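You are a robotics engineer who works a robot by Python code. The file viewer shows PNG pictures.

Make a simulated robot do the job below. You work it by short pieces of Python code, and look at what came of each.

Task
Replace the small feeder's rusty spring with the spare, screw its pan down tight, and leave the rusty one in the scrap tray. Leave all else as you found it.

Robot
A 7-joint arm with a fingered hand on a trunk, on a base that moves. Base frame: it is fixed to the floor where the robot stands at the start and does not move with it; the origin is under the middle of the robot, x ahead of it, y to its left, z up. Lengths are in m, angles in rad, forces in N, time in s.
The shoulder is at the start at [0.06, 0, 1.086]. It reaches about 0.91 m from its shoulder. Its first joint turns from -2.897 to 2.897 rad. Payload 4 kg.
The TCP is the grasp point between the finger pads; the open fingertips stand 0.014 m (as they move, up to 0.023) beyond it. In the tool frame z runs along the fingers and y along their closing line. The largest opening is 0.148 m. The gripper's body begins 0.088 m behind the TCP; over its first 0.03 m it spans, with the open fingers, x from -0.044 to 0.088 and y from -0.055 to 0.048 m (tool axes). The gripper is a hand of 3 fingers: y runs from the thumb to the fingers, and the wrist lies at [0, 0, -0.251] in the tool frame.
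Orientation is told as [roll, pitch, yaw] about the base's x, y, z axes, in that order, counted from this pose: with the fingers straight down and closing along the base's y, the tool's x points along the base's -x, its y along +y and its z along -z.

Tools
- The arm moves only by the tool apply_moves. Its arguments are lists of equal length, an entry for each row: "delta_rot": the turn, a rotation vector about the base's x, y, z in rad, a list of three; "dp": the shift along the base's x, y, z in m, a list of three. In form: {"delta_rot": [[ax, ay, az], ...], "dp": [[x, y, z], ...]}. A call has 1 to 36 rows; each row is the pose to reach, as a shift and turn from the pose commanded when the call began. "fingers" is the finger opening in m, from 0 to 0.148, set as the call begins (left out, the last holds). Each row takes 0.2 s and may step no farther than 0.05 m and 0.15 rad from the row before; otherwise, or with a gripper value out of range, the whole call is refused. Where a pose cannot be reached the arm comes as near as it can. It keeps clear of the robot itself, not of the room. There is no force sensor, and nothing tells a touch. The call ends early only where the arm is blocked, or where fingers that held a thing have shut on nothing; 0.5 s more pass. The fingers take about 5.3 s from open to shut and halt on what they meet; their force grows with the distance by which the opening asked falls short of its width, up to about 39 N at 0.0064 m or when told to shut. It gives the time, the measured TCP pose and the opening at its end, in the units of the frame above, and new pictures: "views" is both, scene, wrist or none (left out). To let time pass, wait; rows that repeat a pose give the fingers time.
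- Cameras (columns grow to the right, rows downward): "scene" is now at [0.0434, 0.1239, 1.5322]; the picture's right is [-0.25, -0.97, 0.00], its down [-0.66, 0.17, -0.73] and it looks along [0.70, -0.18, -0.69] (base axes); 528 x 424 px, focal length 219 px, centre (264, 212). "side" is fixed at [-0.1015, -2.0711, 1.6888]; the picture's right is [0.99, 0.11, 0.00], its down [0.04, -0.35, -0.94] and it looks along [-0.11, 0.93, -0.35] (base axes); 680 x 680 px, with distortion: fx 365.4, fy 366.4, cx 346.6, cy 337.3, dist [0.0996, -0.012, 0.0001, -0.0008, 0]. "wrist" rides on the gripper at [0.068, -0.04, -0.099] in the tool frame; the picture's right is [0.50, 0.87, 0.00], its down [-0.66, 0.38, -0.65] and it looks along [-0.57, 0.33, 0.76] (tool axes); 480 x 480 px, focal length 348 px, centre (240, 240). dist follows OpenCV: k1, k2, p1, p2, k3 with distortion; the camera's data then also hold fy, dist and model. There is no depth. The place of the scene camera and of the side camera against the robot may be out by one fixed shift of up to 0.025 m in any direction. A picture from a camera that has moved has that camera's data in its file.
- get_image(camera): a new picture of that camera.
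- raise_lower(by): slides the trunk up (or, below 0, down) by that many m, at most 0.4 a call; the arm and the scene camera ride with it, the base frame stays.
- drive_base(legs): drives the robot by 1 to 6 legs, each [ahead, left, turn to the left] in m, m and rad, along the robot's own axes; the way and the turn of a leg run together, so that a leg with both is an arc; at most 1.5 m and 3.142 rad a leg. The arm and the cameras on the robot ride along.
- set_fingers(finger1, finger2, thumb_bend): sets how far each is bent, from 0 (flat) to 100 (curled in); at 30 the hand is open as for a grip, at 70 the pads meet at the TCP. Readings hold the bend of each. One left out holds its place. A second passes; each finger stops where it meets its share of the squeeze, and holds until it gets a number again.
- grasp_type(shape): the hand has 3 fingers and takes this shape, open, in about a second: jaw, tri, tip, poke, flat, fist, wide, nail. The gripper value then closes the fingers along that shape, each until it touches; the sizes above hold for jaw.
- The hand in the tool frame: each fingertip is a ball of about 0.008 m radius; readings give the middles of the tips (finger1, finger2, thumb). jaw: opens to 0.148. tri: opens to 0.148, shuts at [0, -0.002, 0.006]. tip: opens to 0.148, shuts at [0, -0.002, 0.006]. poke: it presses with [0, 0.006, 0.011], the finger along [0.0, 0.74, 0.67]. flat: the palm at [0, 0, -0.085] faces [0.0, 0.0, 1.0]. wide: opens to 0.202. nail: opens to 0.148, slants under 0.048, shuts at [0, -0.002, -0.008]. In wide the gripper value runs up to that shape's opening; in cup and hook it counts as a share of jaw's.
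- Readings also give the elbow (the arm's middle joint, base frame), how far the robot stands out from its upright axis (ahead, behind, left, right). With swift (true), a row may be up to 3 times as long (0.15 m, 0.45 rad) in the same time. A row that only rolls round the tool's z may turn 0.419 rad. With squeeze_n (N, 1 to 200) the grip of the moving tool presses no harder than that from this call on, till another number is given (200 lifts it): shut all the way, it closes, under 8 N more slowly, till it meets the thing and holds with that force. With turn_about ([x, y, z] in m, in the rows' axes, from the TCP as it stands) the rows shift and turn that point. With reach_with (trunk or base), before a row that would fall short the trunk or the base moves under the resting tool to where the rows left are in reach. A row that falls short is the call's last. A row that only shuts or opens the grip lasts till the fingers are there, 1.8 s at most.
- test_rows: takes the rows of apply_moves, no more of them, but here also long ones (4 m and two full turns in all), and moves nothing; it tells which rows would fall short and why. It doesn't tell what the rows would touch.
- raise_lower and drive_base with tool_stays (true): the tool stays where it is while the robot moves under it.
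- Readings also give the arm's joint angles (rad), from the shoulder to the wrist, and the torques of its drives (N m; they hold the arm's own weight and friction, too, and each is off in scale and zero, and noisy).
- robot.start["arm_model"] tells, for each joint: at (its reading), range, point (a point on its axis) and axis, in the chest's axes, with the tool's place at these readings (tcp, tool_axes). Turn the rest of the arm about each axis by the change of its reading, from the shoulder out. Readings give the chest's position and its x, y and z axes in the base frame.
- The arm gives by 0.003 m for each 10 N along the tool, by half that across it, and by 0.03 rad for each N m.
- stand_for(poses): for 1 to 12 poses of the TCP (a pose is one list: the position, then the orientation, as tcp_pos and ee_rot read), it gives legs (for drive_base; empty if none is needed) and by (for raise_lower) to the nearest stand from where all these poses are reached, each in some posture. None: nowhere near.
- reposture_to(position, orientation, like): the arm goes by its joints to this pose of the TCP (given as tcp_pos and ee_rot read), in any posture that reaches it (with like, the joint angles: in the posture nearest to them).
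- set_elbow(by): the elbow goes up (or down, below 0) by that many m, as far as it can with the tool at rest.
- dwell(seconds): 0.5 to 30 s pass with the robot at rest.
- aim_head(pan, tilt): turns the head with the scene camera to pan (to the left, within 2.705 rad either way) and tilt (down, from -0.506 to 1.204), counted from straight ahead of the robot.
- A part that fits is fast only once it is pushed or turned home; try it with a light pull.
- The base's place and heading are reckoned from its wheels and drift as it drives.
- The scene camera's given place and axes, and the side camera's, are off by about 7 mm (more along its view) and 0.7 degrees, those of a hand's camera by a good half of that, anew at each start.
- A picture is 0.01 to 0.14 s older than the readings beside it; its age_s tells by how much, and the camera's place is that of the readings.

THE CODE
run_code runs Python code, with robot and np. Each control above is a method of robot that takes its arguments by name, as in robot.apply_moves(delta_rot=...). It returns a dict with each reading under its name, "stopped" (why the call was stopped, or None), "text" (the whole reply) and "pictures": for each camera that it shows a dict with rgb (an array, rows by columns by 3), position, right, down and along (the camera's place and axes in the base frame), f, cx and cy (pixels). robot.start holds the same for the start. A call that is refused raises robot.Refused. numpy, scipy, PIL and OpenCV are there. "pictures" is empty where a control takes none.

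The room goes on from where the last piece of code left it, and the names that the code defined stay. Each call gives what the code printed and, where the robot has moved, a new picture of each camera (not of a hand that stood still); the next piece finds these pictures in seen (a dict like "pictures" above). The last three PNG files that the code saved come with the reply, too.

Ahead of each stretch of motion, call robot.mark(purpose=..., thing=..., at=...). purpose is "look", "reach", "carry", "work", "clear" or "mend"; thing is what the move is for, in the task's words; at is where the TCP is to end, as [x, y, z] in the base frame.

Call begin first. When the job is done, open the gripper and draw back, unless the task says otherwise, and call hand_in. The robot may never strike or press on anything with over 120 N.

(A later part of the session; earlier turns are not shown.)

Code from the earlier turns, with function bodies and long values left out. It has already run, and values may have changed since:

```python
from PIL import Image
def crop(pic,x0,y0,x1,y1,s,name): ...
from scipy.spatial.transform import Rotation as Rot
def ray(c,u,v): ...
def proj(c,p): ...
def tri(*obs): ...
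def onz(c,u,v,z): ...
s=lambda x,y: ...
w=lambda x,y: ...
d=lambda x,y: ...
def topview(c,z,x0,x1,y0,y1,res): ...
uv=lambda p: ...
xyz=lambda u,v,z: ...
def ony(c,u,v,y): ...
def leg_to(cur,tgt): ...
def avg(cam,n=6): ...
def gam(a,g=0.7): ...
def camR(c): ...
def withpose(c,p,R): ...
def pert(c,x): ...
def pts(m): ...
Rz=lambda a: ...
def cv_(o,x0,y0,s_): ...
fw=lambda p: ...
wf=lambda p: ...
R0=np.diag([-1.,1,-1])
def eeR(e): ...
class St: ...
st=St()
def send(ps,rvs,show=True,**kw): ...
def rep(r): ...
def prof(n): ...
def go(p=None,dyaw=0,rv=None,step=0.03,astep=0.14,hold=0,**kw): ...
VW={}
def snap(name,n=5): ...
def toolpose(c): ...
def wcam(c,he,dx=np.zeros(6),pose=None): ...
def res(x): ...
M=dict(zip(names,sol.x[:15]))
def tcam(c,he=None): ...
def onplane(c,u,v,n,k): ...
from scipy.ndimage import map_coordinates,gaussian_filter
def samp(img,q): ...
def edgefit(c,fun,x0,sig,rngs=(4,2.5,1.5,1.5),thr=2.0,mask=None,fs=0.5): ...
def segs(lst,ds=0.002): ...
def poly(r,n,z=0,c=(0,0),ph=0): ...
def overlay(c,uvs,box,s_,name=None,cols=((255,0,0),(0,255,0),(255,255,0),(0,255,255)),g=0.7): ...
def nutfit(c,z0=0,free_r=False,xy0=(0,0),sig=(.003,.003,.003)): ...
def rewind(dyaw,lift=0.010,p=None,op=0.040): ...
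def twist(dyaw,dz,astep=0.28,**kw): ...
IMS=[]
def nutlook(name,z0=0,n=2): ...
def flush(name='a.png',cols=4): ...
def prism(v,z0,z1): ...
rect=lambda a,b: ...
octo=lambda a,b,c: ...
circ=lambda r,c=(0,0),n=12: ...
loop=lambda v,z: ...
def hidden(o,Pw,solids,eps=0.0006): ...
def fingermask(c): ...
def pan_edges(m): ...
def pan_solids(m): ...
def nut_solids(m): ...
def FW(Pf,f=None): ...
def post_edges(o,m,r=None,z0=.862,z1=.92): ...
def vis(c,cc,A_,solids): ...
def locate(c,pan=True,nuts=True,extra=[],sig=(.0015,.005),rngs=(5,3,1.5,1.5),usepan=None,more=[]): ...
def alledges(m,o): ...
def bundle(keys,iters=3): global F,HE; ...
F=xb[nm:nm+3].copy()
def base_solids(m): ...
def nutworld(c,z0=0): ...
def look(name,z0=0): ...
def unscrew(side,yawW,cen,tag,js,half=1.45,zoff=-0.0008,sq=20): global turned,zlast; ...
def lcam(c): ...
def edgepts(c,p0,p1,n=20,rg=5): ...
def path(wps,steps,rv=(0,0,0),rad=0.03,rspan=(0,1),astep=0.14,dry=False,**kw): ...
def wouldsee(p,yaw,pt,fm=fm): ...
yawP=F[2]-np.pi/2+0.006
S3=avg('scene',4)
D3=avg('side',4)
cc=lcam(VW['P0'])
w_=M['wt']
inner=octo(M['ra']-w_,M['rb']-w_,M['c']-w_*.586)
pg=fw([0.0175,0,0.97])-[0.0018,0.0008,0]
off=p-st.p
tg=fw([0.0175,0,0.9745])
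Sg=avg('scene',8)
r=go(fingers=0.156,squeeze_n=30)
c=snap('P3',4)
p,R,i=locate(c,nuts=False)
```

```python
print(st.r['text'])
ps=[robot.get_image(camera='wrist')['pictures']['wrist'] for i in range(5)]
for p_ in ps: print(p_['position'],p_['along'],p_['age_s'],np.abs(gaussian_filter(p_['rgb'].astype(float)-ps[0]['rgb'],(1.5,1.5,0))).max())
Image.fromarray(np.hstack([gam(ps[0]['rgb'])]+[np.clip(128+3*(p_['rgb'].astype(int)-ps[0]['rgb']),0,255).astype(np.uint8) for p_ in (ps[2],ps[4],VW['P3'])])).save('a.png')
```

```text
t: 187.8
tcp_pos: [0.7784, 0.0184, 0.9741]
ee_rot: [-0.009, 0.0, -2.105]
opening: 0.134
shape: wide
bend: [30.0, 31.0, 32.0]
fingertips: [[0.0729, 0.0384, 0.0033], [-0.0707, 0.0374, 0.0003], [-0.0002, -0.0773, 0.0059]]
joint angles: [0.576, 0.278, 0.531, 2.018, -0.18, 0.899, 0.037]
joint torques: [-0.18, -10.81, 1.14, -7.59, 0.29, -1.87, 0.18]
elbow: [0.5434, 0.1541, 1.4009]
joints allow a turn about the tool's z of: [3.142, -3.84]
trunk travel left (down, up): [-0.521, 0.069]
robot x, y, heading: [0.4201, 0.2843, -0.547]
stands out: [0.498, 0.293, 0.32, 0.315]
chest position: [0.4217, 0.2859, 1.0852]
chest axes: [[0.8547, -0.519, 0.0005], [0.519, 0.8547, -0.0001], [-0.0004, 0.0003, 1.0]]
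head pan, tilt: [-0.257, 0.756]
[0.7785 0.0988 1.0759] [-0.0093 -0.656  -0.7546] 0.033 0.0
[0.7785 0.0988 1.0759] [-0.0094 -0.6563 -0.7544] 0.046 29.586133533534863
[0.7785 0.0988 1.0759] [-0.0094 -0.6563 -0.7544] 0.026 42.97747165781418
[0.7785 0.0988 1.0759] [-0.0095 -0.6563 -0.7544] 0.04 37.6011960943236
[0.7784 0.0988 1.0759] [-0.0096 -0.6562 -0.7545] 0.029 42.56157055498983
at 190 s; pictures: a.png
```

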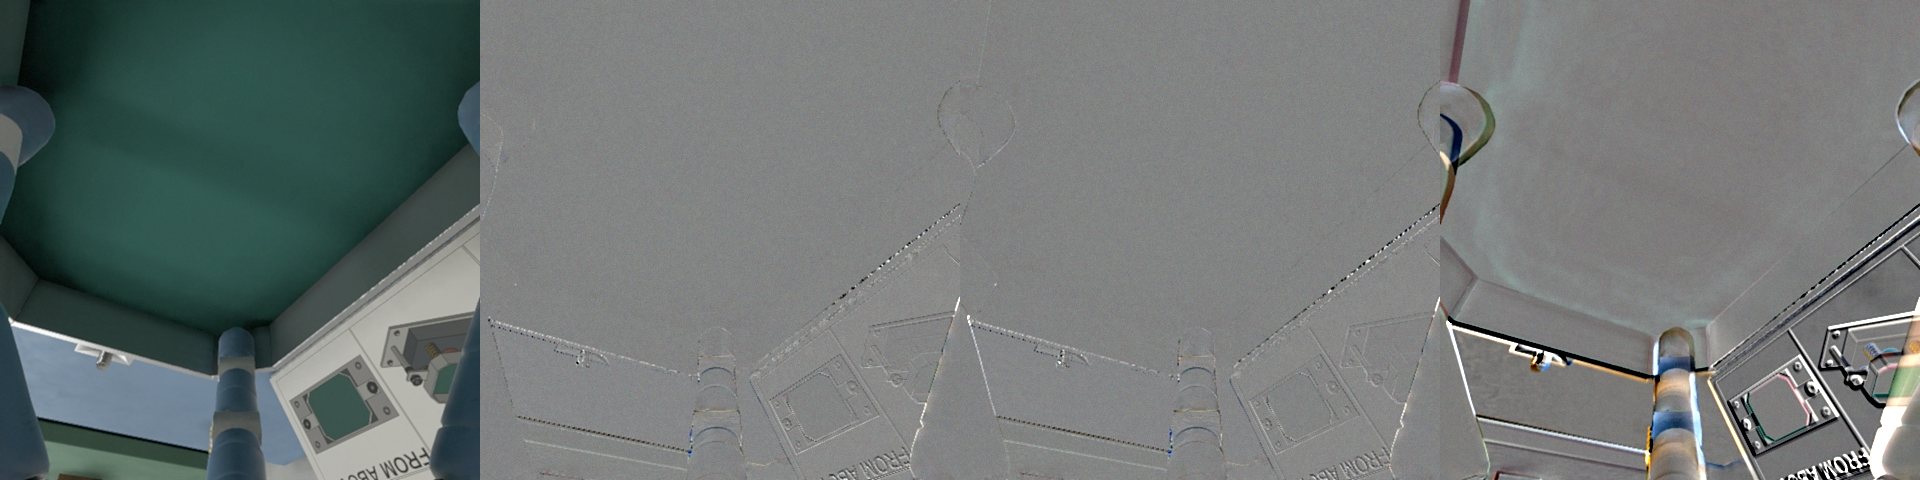

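```python
r=robot.dwell(seconds=0.5);st.r=r;rep(r);print(r['fingertips'],[round(float(np.hypot(*t[:2])),4) for t in r['fingertips']])
M['fl']=0.957
def floor_edges(m):
    w_=m['wt'];v=octo(m['ra']-w_,m['rb']-w_,m['c']-w_*.586);return loop(v,m['fl'])+[(list(p)+[m['fl']+.002],list(p)+[m['rz']-.002]) for p in v]
PA,PB=segs(pan_edges(M),.002);QA,QB=segs(floor_edges(M),.002)
RPT=(Rz(-np.pi/2)@R0).T   # pan axes -> tool axes
def panfit(c,x0=None,sig=(.004,.03),rngs=(8,5,3,1.5,1.5)):
    """pose of the pan in the hand: x[:3] shift (pan axes) from the nominal hold, x[3:] turn about pan centre"""
    tc=tcam(c);x0=np.zeros(6) if x0 is None else np.array(x0);cen=np.array([0,0,.956])
    T=lambda A_,x:((A_-cen)@Rot.from_rotvec(x[3:]).as_matrix().T+cen+x[:3]-[.0175,0,.9745])@RPT.T
    o=RPT.T@tc['position']+[.0175,0,.9745]-x0[:3]
    ok=~hidden(o,PA,pan_solids(M));A_=np.r_[PA[ok],QA];B_=np.r_[PB[ok],QB]
    ok=(T(A_,x0)-tc['position'])@tc['along']>.03;A_,B_=A_[ok],B_[ok];fm=fingermask(c)
    def mask(x,a): qi=np.clip(a,0,479).astype(int);return ~fm[qi[:,1],qi[:,0]]
    x,i=edgefit(c,lambda x:(proj(tc,T(A_,x)),proj(tc,T(B_,x))),x0,[sig[0]]*3+[sig[1]]*3,rngs=rngs,mask=mask,thr=1.5)
    c['pan']=x;c['pi']=i;return x,i
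def pp(name,n=3,**kw):
    c=snap(name,n) if n else VW[name];x,i=panfit(c,**kw);print(name,'pan in hand mm',np.round(x[:3]*1000,2),'deg',np.round(np.degrees(x[3:]),2),i['n'],round(i['med'],2),np.round(i['sd']*1000,2))
    IMS.append(overlay(c,[i['uv'][i['ok']]],(0,0,480,480),1.6));return x
pp('P2',0);pp('P4');flush()
```

```text
t 193.0 tcp [0.7768, 0.0193, 0.9772] err mm [-3.2  1.2  2.7] rot err [-0.001 -0.008 -0.001] open 0.1438 bend [30.0, 31.0, 32.0]  
   q [0.586, 0.262, 0.532, 2.032, -0.166, 0.883, 0.03] tau [-0.98, -7.72, 1.98, -7.88, -0.08, -2.35, -0.15] trunk 0.069
[[0.0714, 0.0427, 0.006], [-0.0703, 0.0405, 0.0061], [-0.0004, -0.0745, 0.0078]] [0.0832, 0.0811, 0.0745]
P2 pan in hand mm [ 1.35 -3.42 -1.62] deg [ 0.33 -0.45  0.05] 343 0.19 [0.13 0.34 0.12 1.52 1.64 1.63]
P4 pan in hand mm [ 5.38 -2.07 -3.43] deg [ 0.02  0.53 -0.13] 376 0.2 [0.14 0.31 0.12 1.6  1.61 1.74]
at 193 s; pictures: scene, wrist, side, a.png
```

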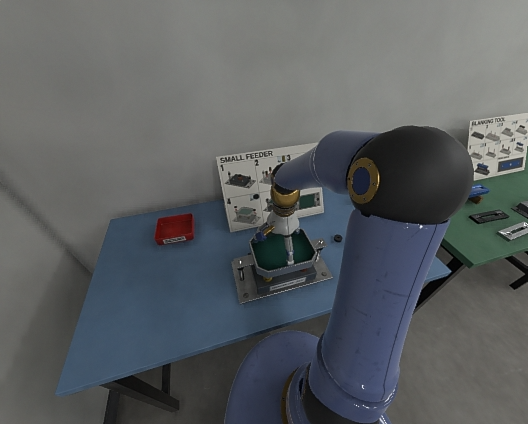

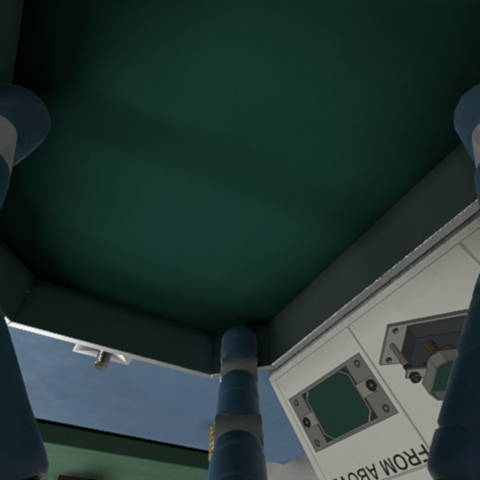

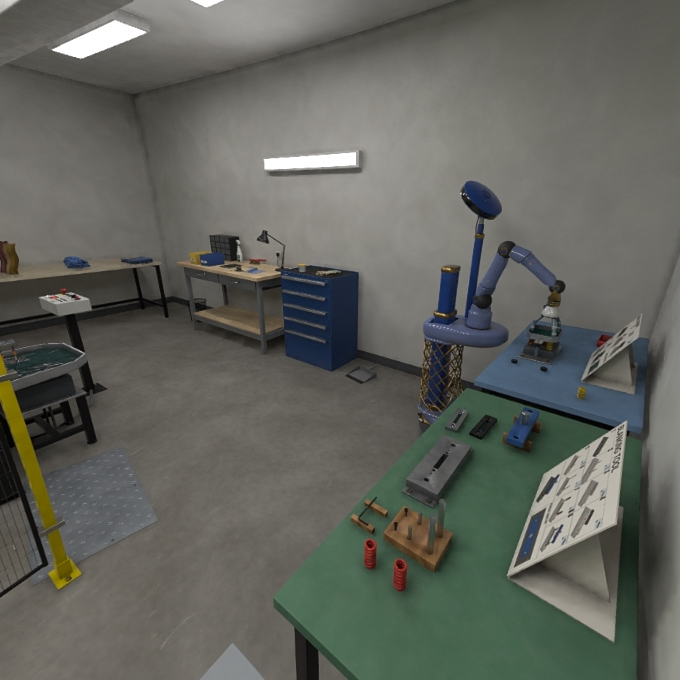

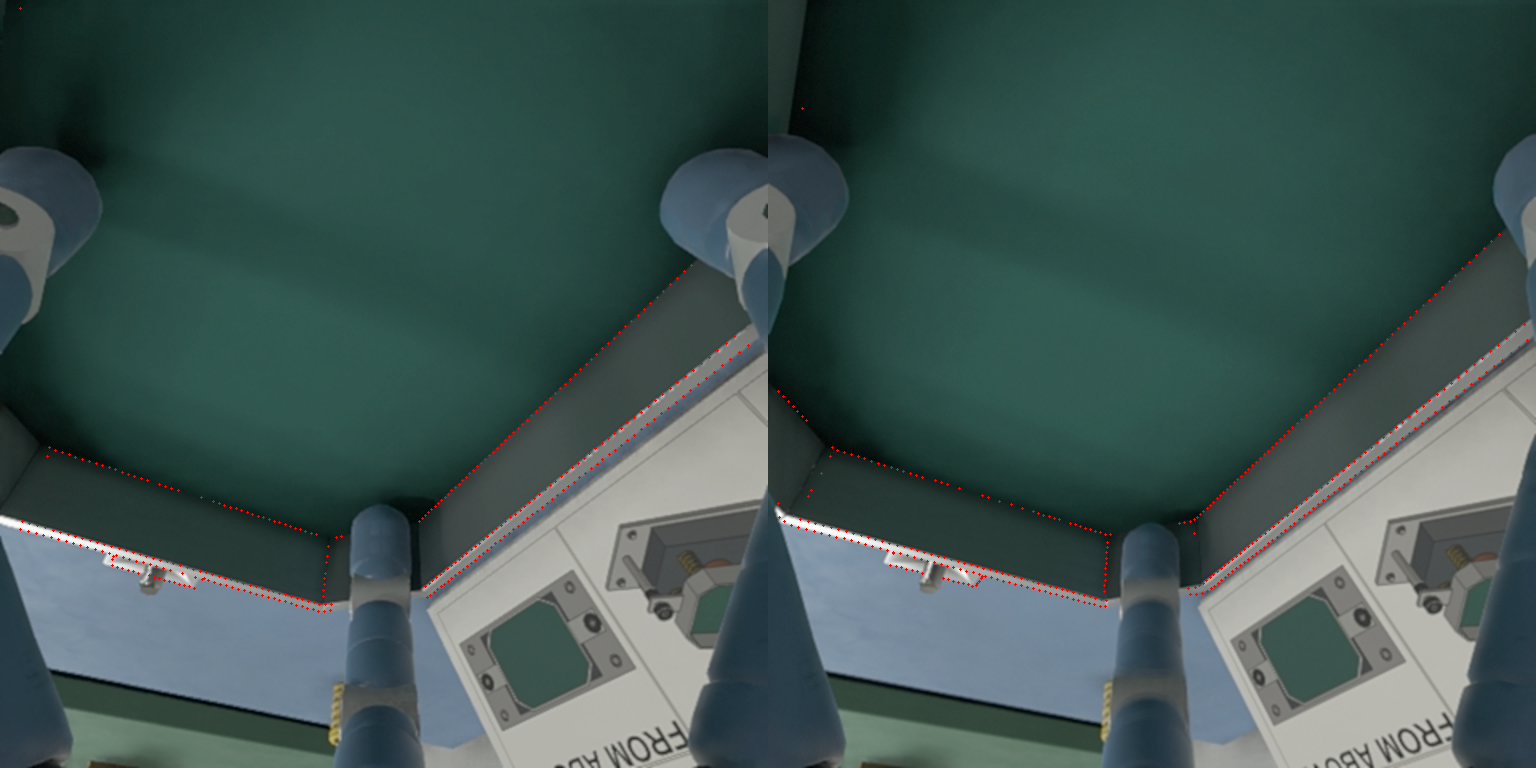

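```python
Uf=Rz(F[2])[:,0];Vf=Rz(F[2])[:,1]
def tips(r): print('   tips',r['fingertips'],[round(float(np.hypot(*t[:2])),4) for t in r['fingertips']])
pp('P5',x0=VW['P4']['pan'])
robot.mark(purpose='carry',thing="the feeder's pan",at=fw([0.0125,-0.40,0.88]).tolist())
r=go(st.p-0.0045*Uf+[0,0,0.007],step=0.003);tips(r)
pp('P6',x0=VW['P4']['pan']);flush()
Sh=avg('scene',6)
Image.fromarray(np.vstack([overlay(s_,[],(225,222,340,292),9) for s_ in (Sg,Sh)])).save('b.png')
```

```text
P5 pan in hand mm [ 3.8   0.43 -1.71] deg [ 0.6   0.13 -0.29] 376 0.26 [0.06 0.23 0.06 1.21 1.48 1.04]
t 197.0 tcp [0.7752, 0.0208, 0.9819] err mm [-1.   0.3  0.4] rot err [ 0.     0.002 -0.005] open 0.1392 bend [28.0, 31.0, 32.0]  
   q [0.588, 0.246, 0.532, 2.035, -0.159, 0.901, 0.026] tau [-1.44, -11.29, 2.07, -7.03, 0.21, -0.35, -0.16] trunk 0.069
   tips [[0.0742, 0.0422, 0.0048], [-0.0687, 0.0428, -0.0003], [-0.0005, -0.0735, 0.0071]] [0.0854, 0.0809, 0.0735]
P6 pan in hand mm [ 6.35  0.29 -4.1 ] deg [-1.37  0.89 -0.21] 230 0.3 [0.07 0.25 0.07 1.44 1.79 1.2 ]
at 198 s; pictures: scene, wrist, side, a.png, b.png
```

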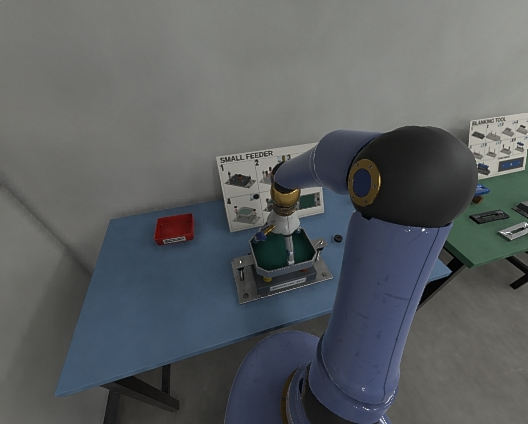

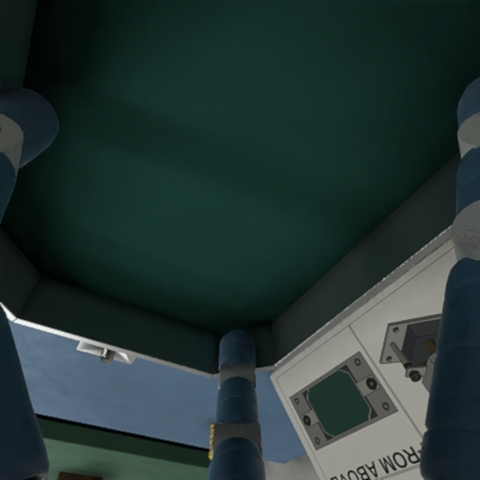

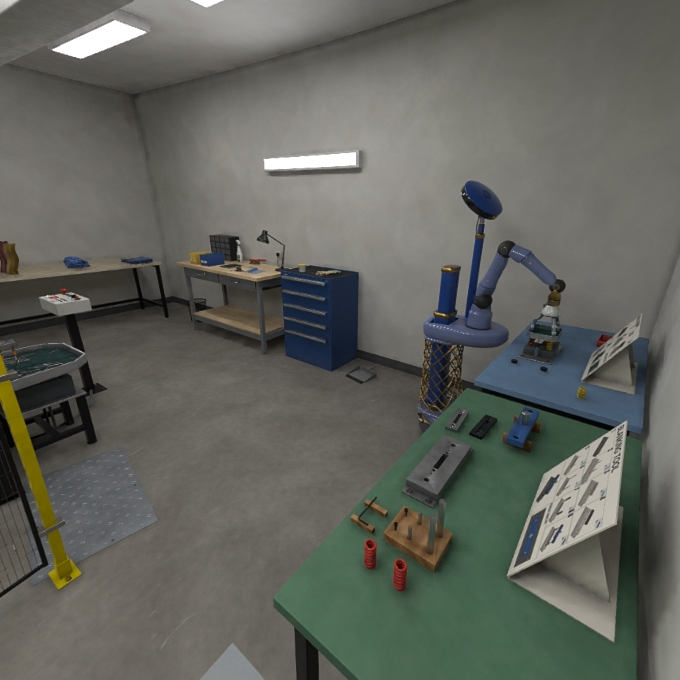

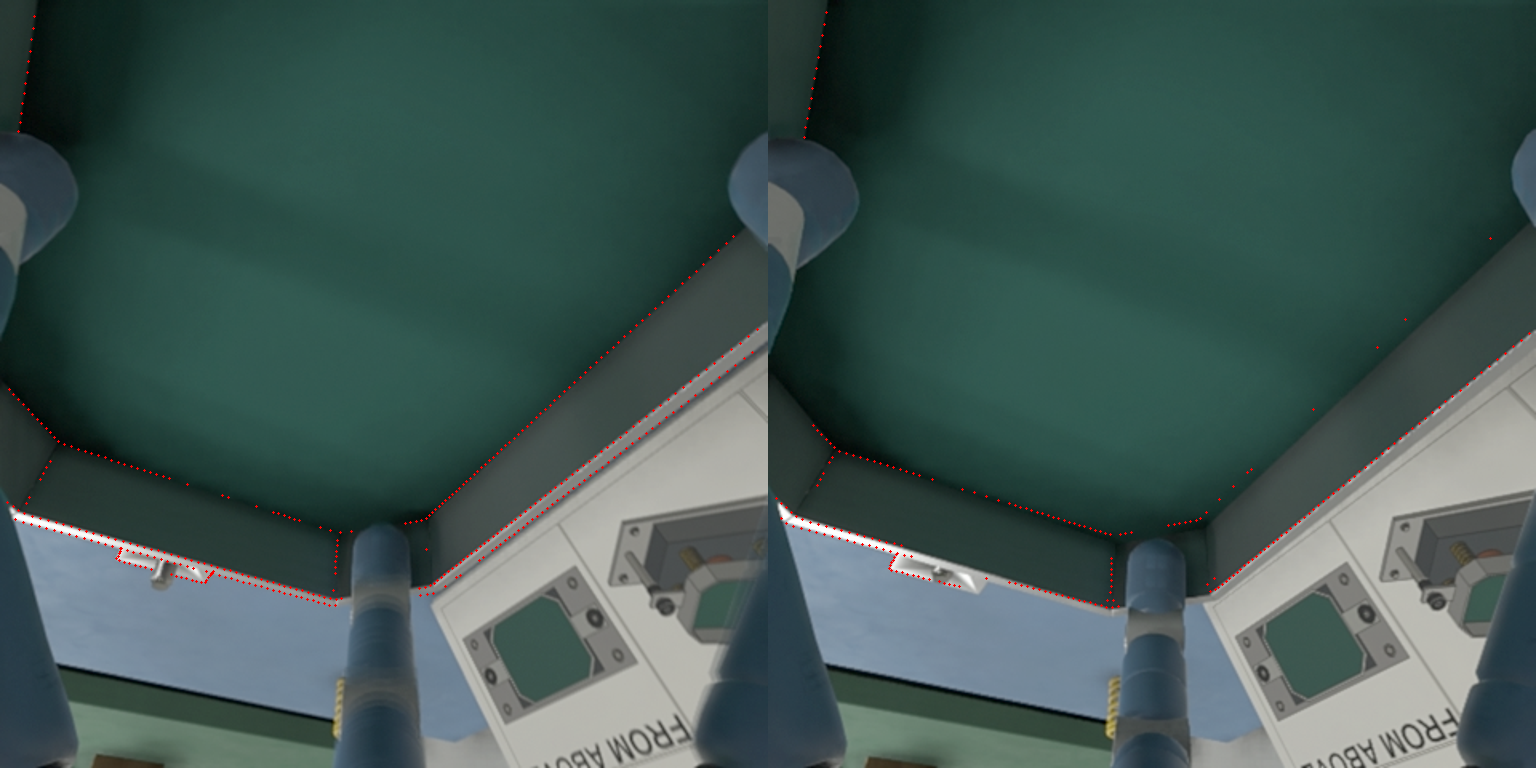

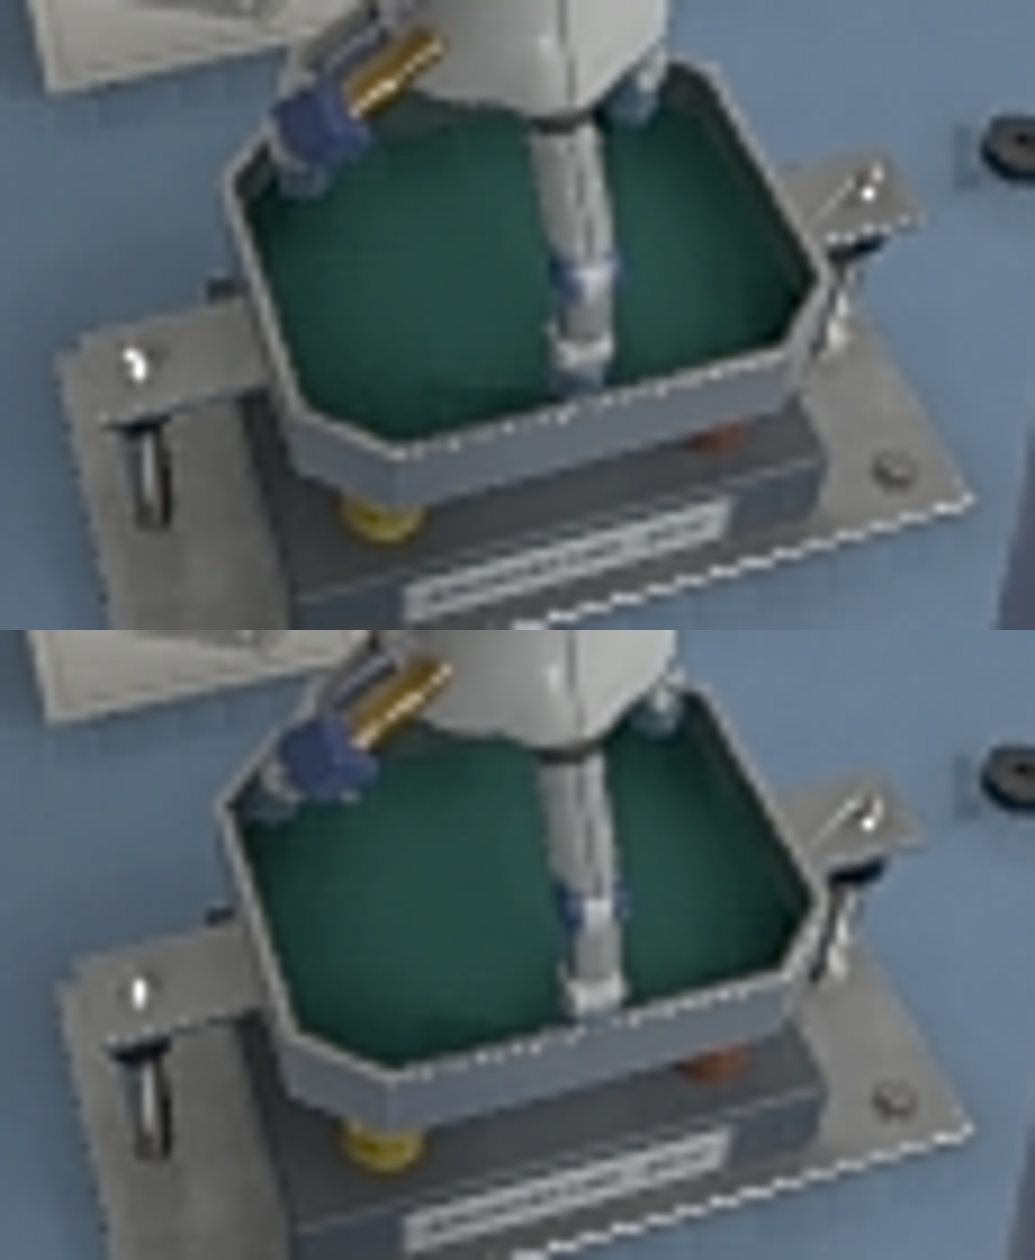

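```python
for j in range(8):
    r=robot.dwell(seconds=0.5);st.r=r
    print(r['t'],r['bend'],[(round(float(np.hypot(*t[:2]))*1000,1),round(t[2]*1000,1)) for t in r['fingertips']],np.round((np.array(r['tcp_pos'])-st.p)*1000,1),r['joint torques'])
    c=snap(f'Pw{j}',1);IMS.append(gam(c['rgb']))
flush()
```

```text
200.8 [29.0, 27.0, 32.0] [(83.9, 5.6), (84.1, 6.3), (71.3, 6.9)] [-1.4  1.5  0.3] [0.89, -11.38, 0.0, -7.85, -0.85, -0.66, -0.02]
201.5 [30.0, 27.0, 32.0] [(83.0, 1.6), (83.8, 6.8), (73.0, 6.6)] [-1.2  1.4  0.2] [0.72, -11.65, 0.6, -7.53, -0.8, -0.6, -0.18]
202.1 [29.0, 30.0, 33.0] [(84.0, 4.6), (82.8, -0.5), (72.6, 5.6)] [-1.1 -0.5  0. ] [0.24, -11.25, 1.38, -5.98, -0.35, 0.0, -0.15]
202.8 [29.0, 28.0, 33.0] [(83.5, 5.6), (84.3, 4.7), (71.7, 7.2)] [-0.6  0.8  0.9] [0.5, -10.24, 0.01, -5.92, -0.25, -0.14, 0.08]
203.4 [29.0, 28.0, 33.0] [(83.5, 5.6), (84.3, 4.7), (71.7, 7.2)] [-0.6  0.9  0.9] [0.96, -9.53, 0.04, -6.17, -0.27, 0.06, 0.05]
204.1 [29.0, 28.0, 33.0] [(82.9, 3.9), (83.8, 3.4), (71.7, 7.2)] [-0.7  1.   0.6] [1.09, -9.93, 0.02, -6.22, -0.42, -0.19, 0.13]
204.8 [28.0, 28.0, 33.0] [(83.7, 7.7), (83.8, 3.1), (71.7, 7.2)] [-1.1  0.9  1. ] [0.72, -10.23, 0.12, -6.13, -0.35, -0.39, 0.11]
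205.4 [30.0, 28.0, 33.0] [(81.9, 2.8), (85.1, 4.8), (72.4, 6.2)] [-0.5  1.4  0.9] [1.77, -9.5, -1.14, -6.13, -0.29, 0.14, 0.34]
at 206 s; pictures: scene, wrist, side, a.png
```

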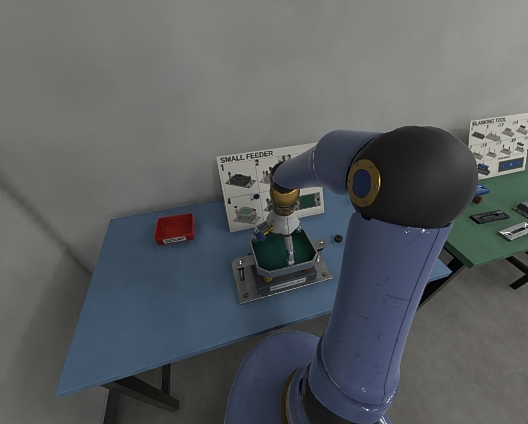

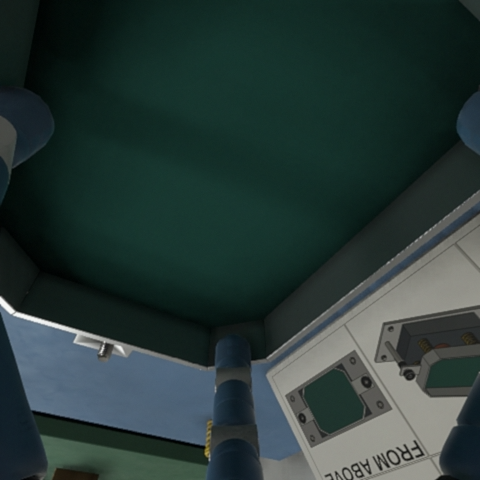

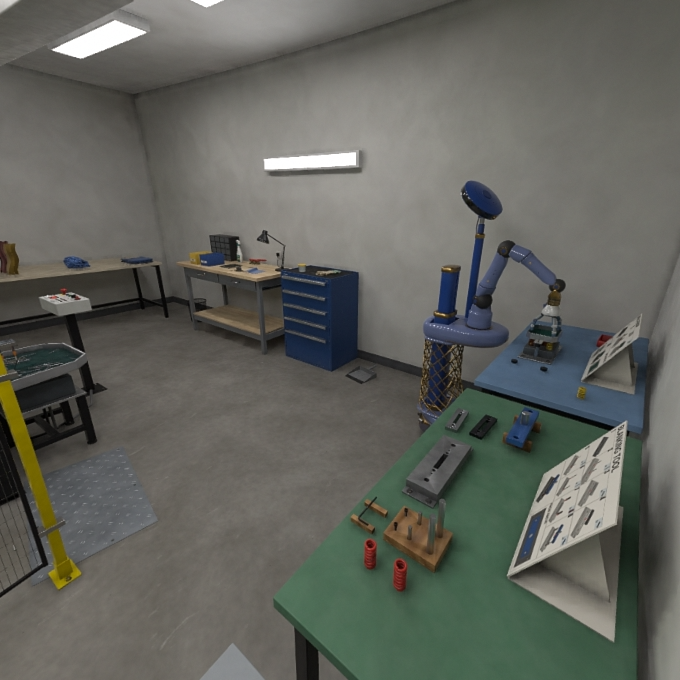

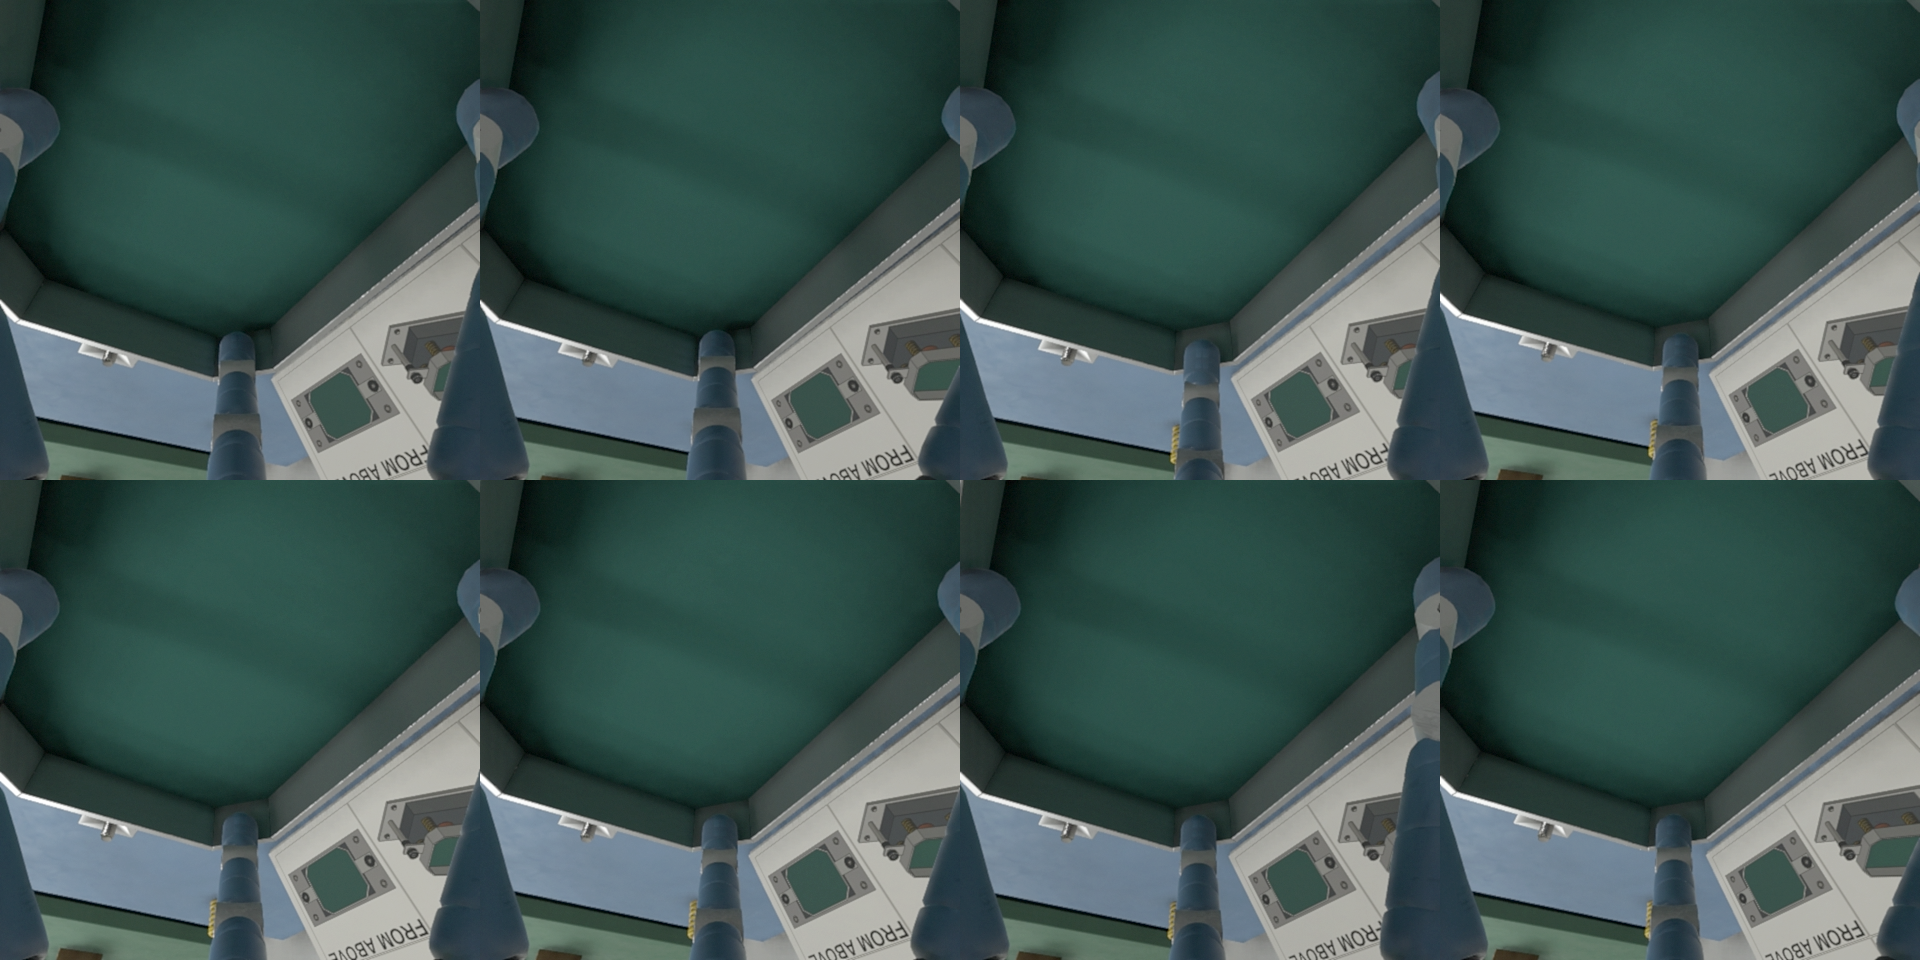

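```python
pgc=VW['P2']['cp']-0.0005*Uf
robot.mark(purpose='mend',thing="the feeder's pan",at=pgc.tolist())
r=go(st.p-[0,0,0.004]+0.001*Uf,show=False)
r=go(pgc,fingers=0.134,hold=1);tips(r)
def state(r): print(r['t'],r['opening'],r['bend'],[(round(float(np.hypot(*t[:2]))*1000,1),round(t[2]*1000,1)) for t in r['fingertips']],np.round((np.array(r['tcp_pos'])-st.p)*1000,1),r['joint torques'])
pp('P7',2)
r=go(fingers=0.146);state(r);pp('P8',1)
for j in range(2):
    r=robot.dwell(seconds=0.7);st.r=r;state(r);pp(f'P9{j}',1)
flush(cols=2)
```

```text
t 207.3 tcp [0.779, 0.0178, 0.9759] err mm [-0.6 -0.6  1.4] rot err [-0.004  0.001 -0.001] open 0.1345 bend [39.0, 40.0, 34.0]  
   q [0.576, 0.269, 0.529, 2.023, -0.175, 0.894, 0.037] tau [-0.18, -9.85, 1.18, -4.78, 0.04, 0.03, -0.02] trunk 0.069
   tips [[0.0561, 0.0315, 0.0093], [-0.0558, 0.032, 0.0089], [0.0001, -0.0657, 0.0073]] [0.0643, 0.0643, 0.0657]
P7 pan in hand mm [ 3.2  -4.13 -3.16] deg [ 0.32 -0.29 -0.26] 339 0.22 [0.08 0.28 0.08 1.4  1.66 1.41]
t 208.4 tcp [0.7793, 0.0178, 0.9761] err mm [-0.3 -0.6  1.6] rot err [-0.003  0.003 -0.001] open 0.1445 bend [31.0, 31.0, 32.0]  
   q [0.576, 0.271, 0.529, 2.021, -0.175, 0.895, 0.037] tau [0.0, -9.25, 1.01, -4.1, 0.03, 0.48, 0.01] trunk 0.069
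208.4 0.1445 [31.0, 31.0, 32.0] [(79.5, 6.8), (79.6, 7.6), (77.8, 6.1)] [-0.3 -0.6  1.6] [0.0, -9.25, 1.01, -4.1, 0.03, 0.48, 0.01]
P8 pan in hand mm [ 2.9  -1.28 -2.91] deg [-0.6   0.11 -1.29] 360 0.3 [0.09 0.3  0.08 1.8  1.74 1.55]
209.1 0.1447 [31.0, 31.0, 31.0] [(79.4, 6.8), (79.0, 7.0), (78.5, 5.7)] [-0.3 -0.5  1.6] [-0.21, -9.67, 0.93, -3.86, -0.06, 0.44, 0.04]
P90 pan in hand mm [ 2.04 -3.51 -3.02] deg [ 0.34 -0.47 -0.3 ] 363 0.21 [0.08 0.16 0.06 1.04 1.51 1.16]
209.8 0.1434 [31.0, 32.0, 31.0] [(79.8, 6.4), (79.5, 5.9), (78.5, 5.7)] [-0.4 -0.5  1.5] [0.42, -8.83, 1.08, -4.55, 0.05, 0.42, -0.01]
P91 pan in hand mm [ 1.91 -3.13 -2.69] deg [ 0.36 -0.59 -0.29] 365 0.23 [0.1  0.27 0.09 1.39 1.57 1.37]
at 210 s; pictures: scene, wrist, side, a.png
```

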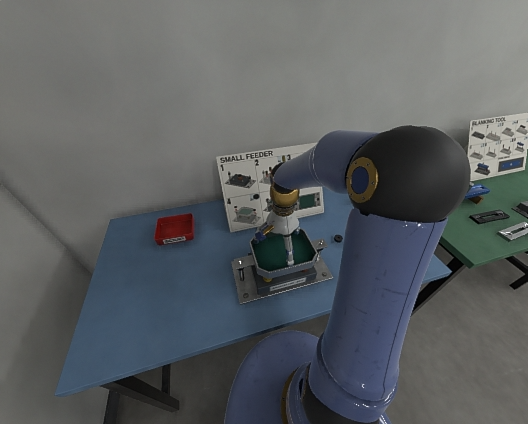

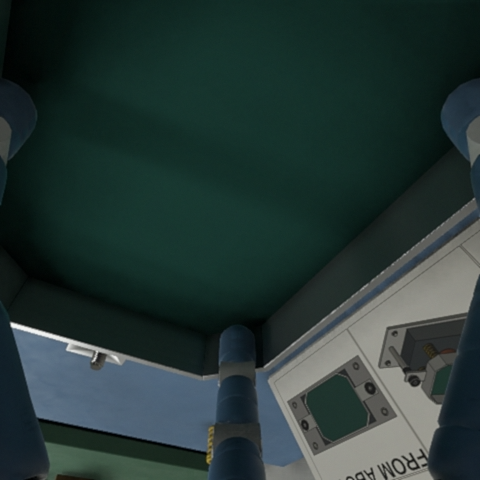

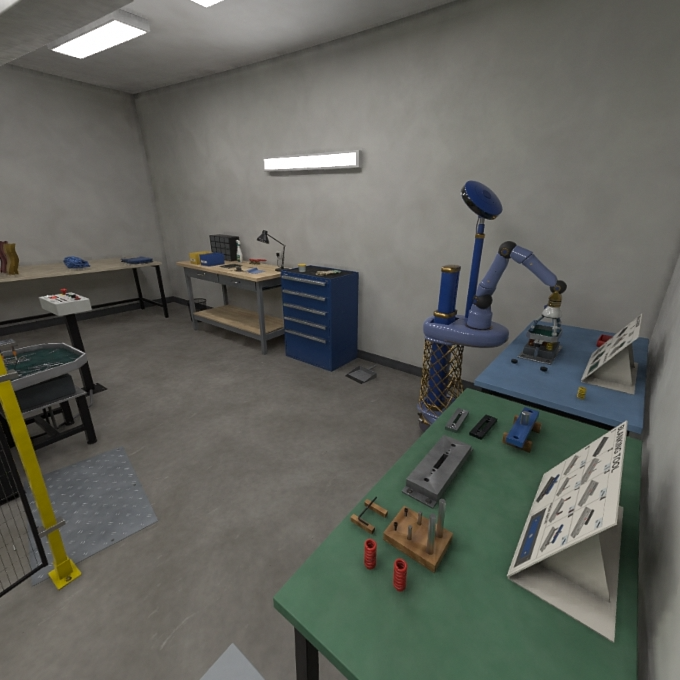

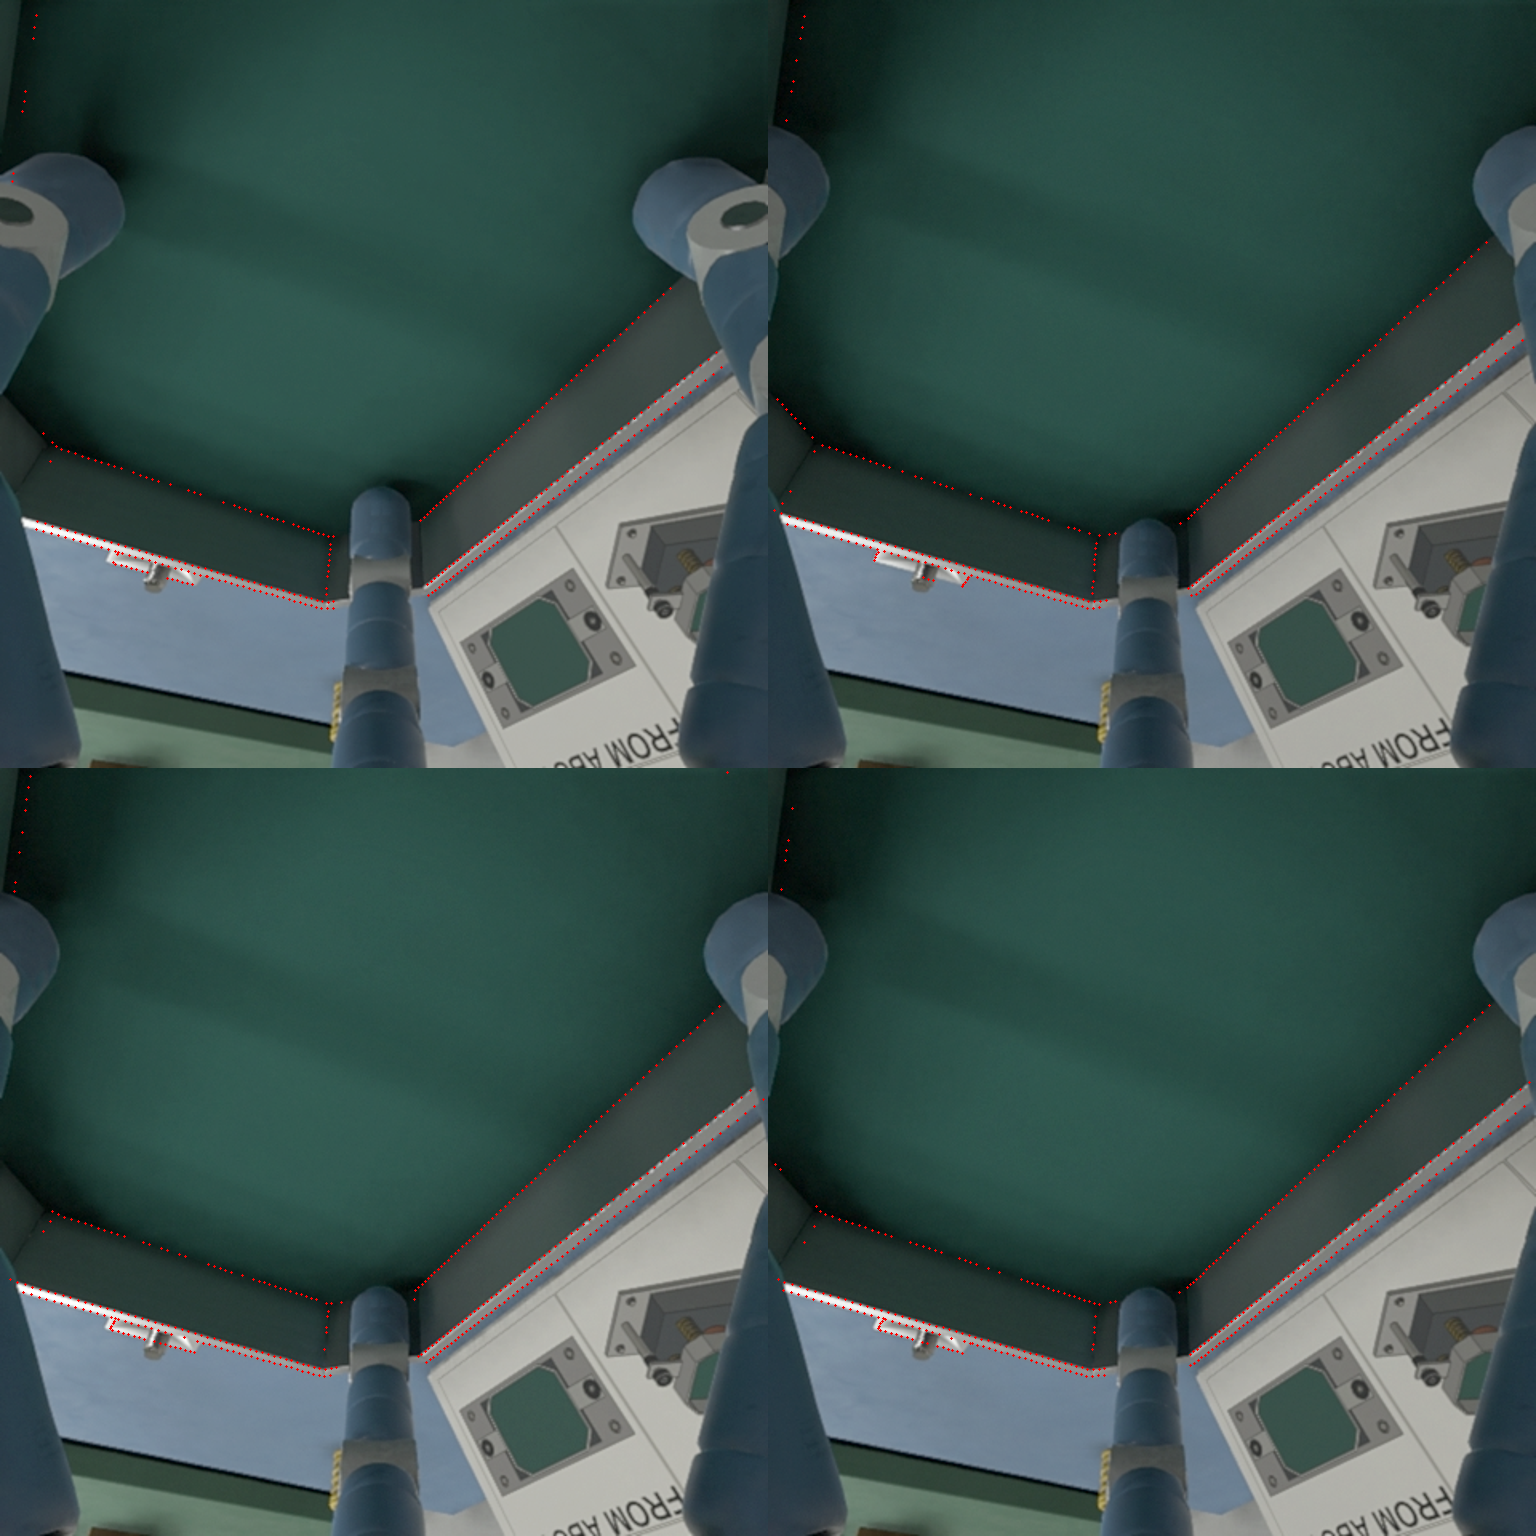

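```python
r=go(fingers=0.150);state(r);c=snap('Pa',1);IMS.append(gam(c['rgb']))
for j in range(3):
    r=robot.dwell(seconds=0.7);st.r=r;state(r);c=snap(f'Pa{j}',1);IMS.append(gam(c['rgb']))
flush()
```

```text
t 215.3 tcp [0.7775, 0.0197, 0.9769] err mm [-2.1  1.3  2.4] rot err [0.001 0.013 0.002] open 0.1445 bend [30.0, 29.0, 31.0]  
   q [0.572, 0.271, 0.529, 2.019, -0.18, 0.904, 0.042] tau [0.26, -9.54, 0.92, -7.21, -0.09, -1.54, 0.01] trunk 0.069
215.3 0.1445 [30.0, 29.0, 31.0] [(82.4, 4.9), (82.0, 8.1), (76.1, 7.1)] [-2.1  1.3  2.4] [0.26, -9.54, 0.92, -7.21, -0.09, -1.54, 0.01]
216.0 0.1411 [29.0, 31.0, 31.0] [(83.0, 4.9), (80.4, 1.6), (76.1, 7.1)] [-1.7 -0.2  1.7] [-1.21, -10.13, 2.43, -7.1, 0.27, -1.19, -0.22]
216.8 0.1448 [29.0, 30.0, 32.0] [(82.9, 4.9), (81.6, 4.8), (74.6, 7.6)] [-3.1  0.8  2.3] [-0.71, -10.13, 1.17, -7.09, 0.22, -1.55, 0.0]
217.5 0.1463 [29.0, 30.0, 31.0] [(82.9, 4.9), (81.9, 7.4), (73.6, 8.2)] [-3.3  0.9  2.5] [-0.86, -9.24, 1.43, -7.68, 0.18, -1.68, -0.06]
at 218 s; pictures: scene, wrist, side, a.png
```

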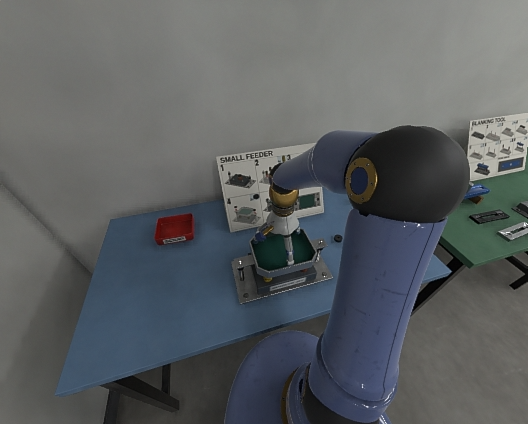

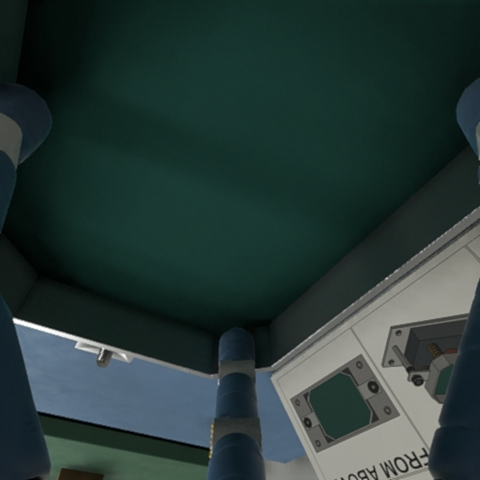

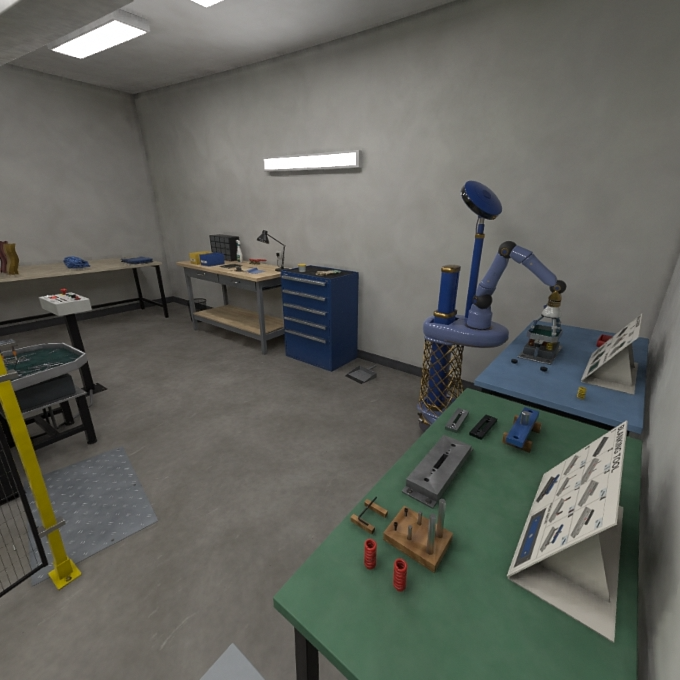

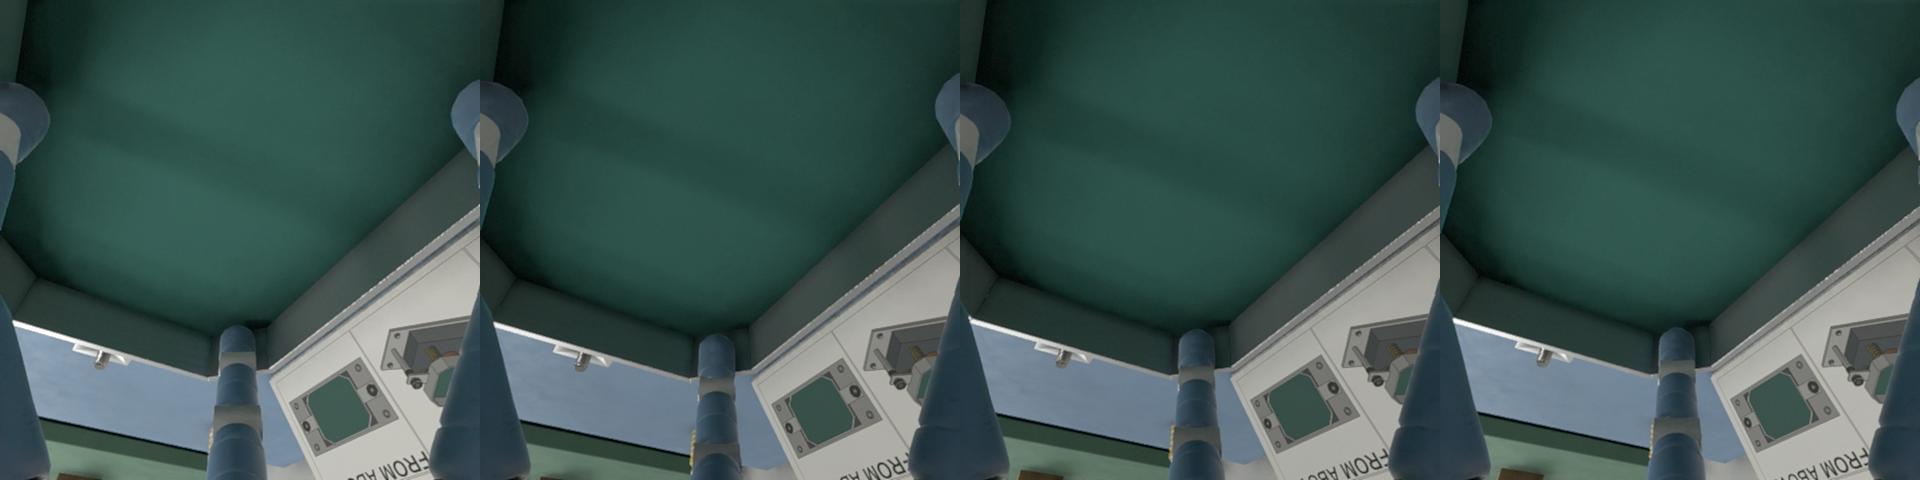

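```python
r=robot.set_fingers(finger1=30,finger2=30,thumb_bend=30);st.r=r;print(r['text']);state(r);c=snap('Pb',1);IMS.append(gam(c['rgb']))
for j in range(3):
    r=robot.dwell(seconds=0.6);st.r=r;state(r);c=snap(f'Pb{j}',1);IMS.append(gam(c['rgb']))
flush()
```

```text
t: 218.8
tcp_pos: [0.7795, 0.0188, 0.9761]
ee_rot: [-0.003, -0.001, -2.106]
opening: 0.1205
shape: fingers
bend: [30.0, 30.0, 31.0]
fingertips: [[0.071, 0.0393, 0.0052], [-0.0717, 0.0394, 0.0065], [0.0, -0.0761, 0.0068]]
joint angles: [0.576, 0.269, 0.529, 2.025, -0.175, 0.892, 0.038]
joint torques: [-0.06, -9.26, 1.26, -5.47, 0.12, -0.35, -0.04]
elbow: [0.5414, 0.1588, 1.4022]
trunk travel left (down, up): [-0.521, 0.069]
robot x, y, heading: [0.42, 0.2844, -0.547]
stands out: [0.496, 0.293, 0.32, 0.315]
chest position: [0.4215, 0.2867, 1.0856]
chest axes: [[0.8546, -0.5193, 0.0001], [0.5193, 0.8546, 0.0], [-0.0001, 0.0, 1.0]]
head pan, tilt: [-0.257, 0.756]
218.8 0.1205 [30.0, 30.0, 31.0] [(81.2, 5.2), (81.8, 6.5), (76.1, 6.8)] [-0.1  0.4  1.6] [-0.06, -9.26, 1.26, -5.47, 0.12, -0.35, -0.04]
219.4 0.1213 [30.0, 30.0, 30.0] [(81.9, 6.1), (80.6, 5.9), (76.0, 8.1)] [-1.7  0.1  0.7] [-0.67, -9.77, 1.73, -6.47, 0.16, -0.73, -0.02]
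220.0 0.1216 [31.0, 31.0, 32.0] [(79.4, 5.8), (80.4, 6.0), (76.9, 7.0)] [-0.4  1.4  1.5] [-0.13, -9.69, 0.74, -6.27, -0.27, -0.35, 0.1]
220.6 0.1216 [31.0, 31.0, 32.0] [(79.8, 5.7), (80.4, 6.0), (76.9, 7.0)] [-0.5  1.3  1.5] [0.27, -10.16, 0.43, -6.25, -0.28, -0.44, 0.03]
at 221 s; pictures: scene, wrist, side, a.png
```

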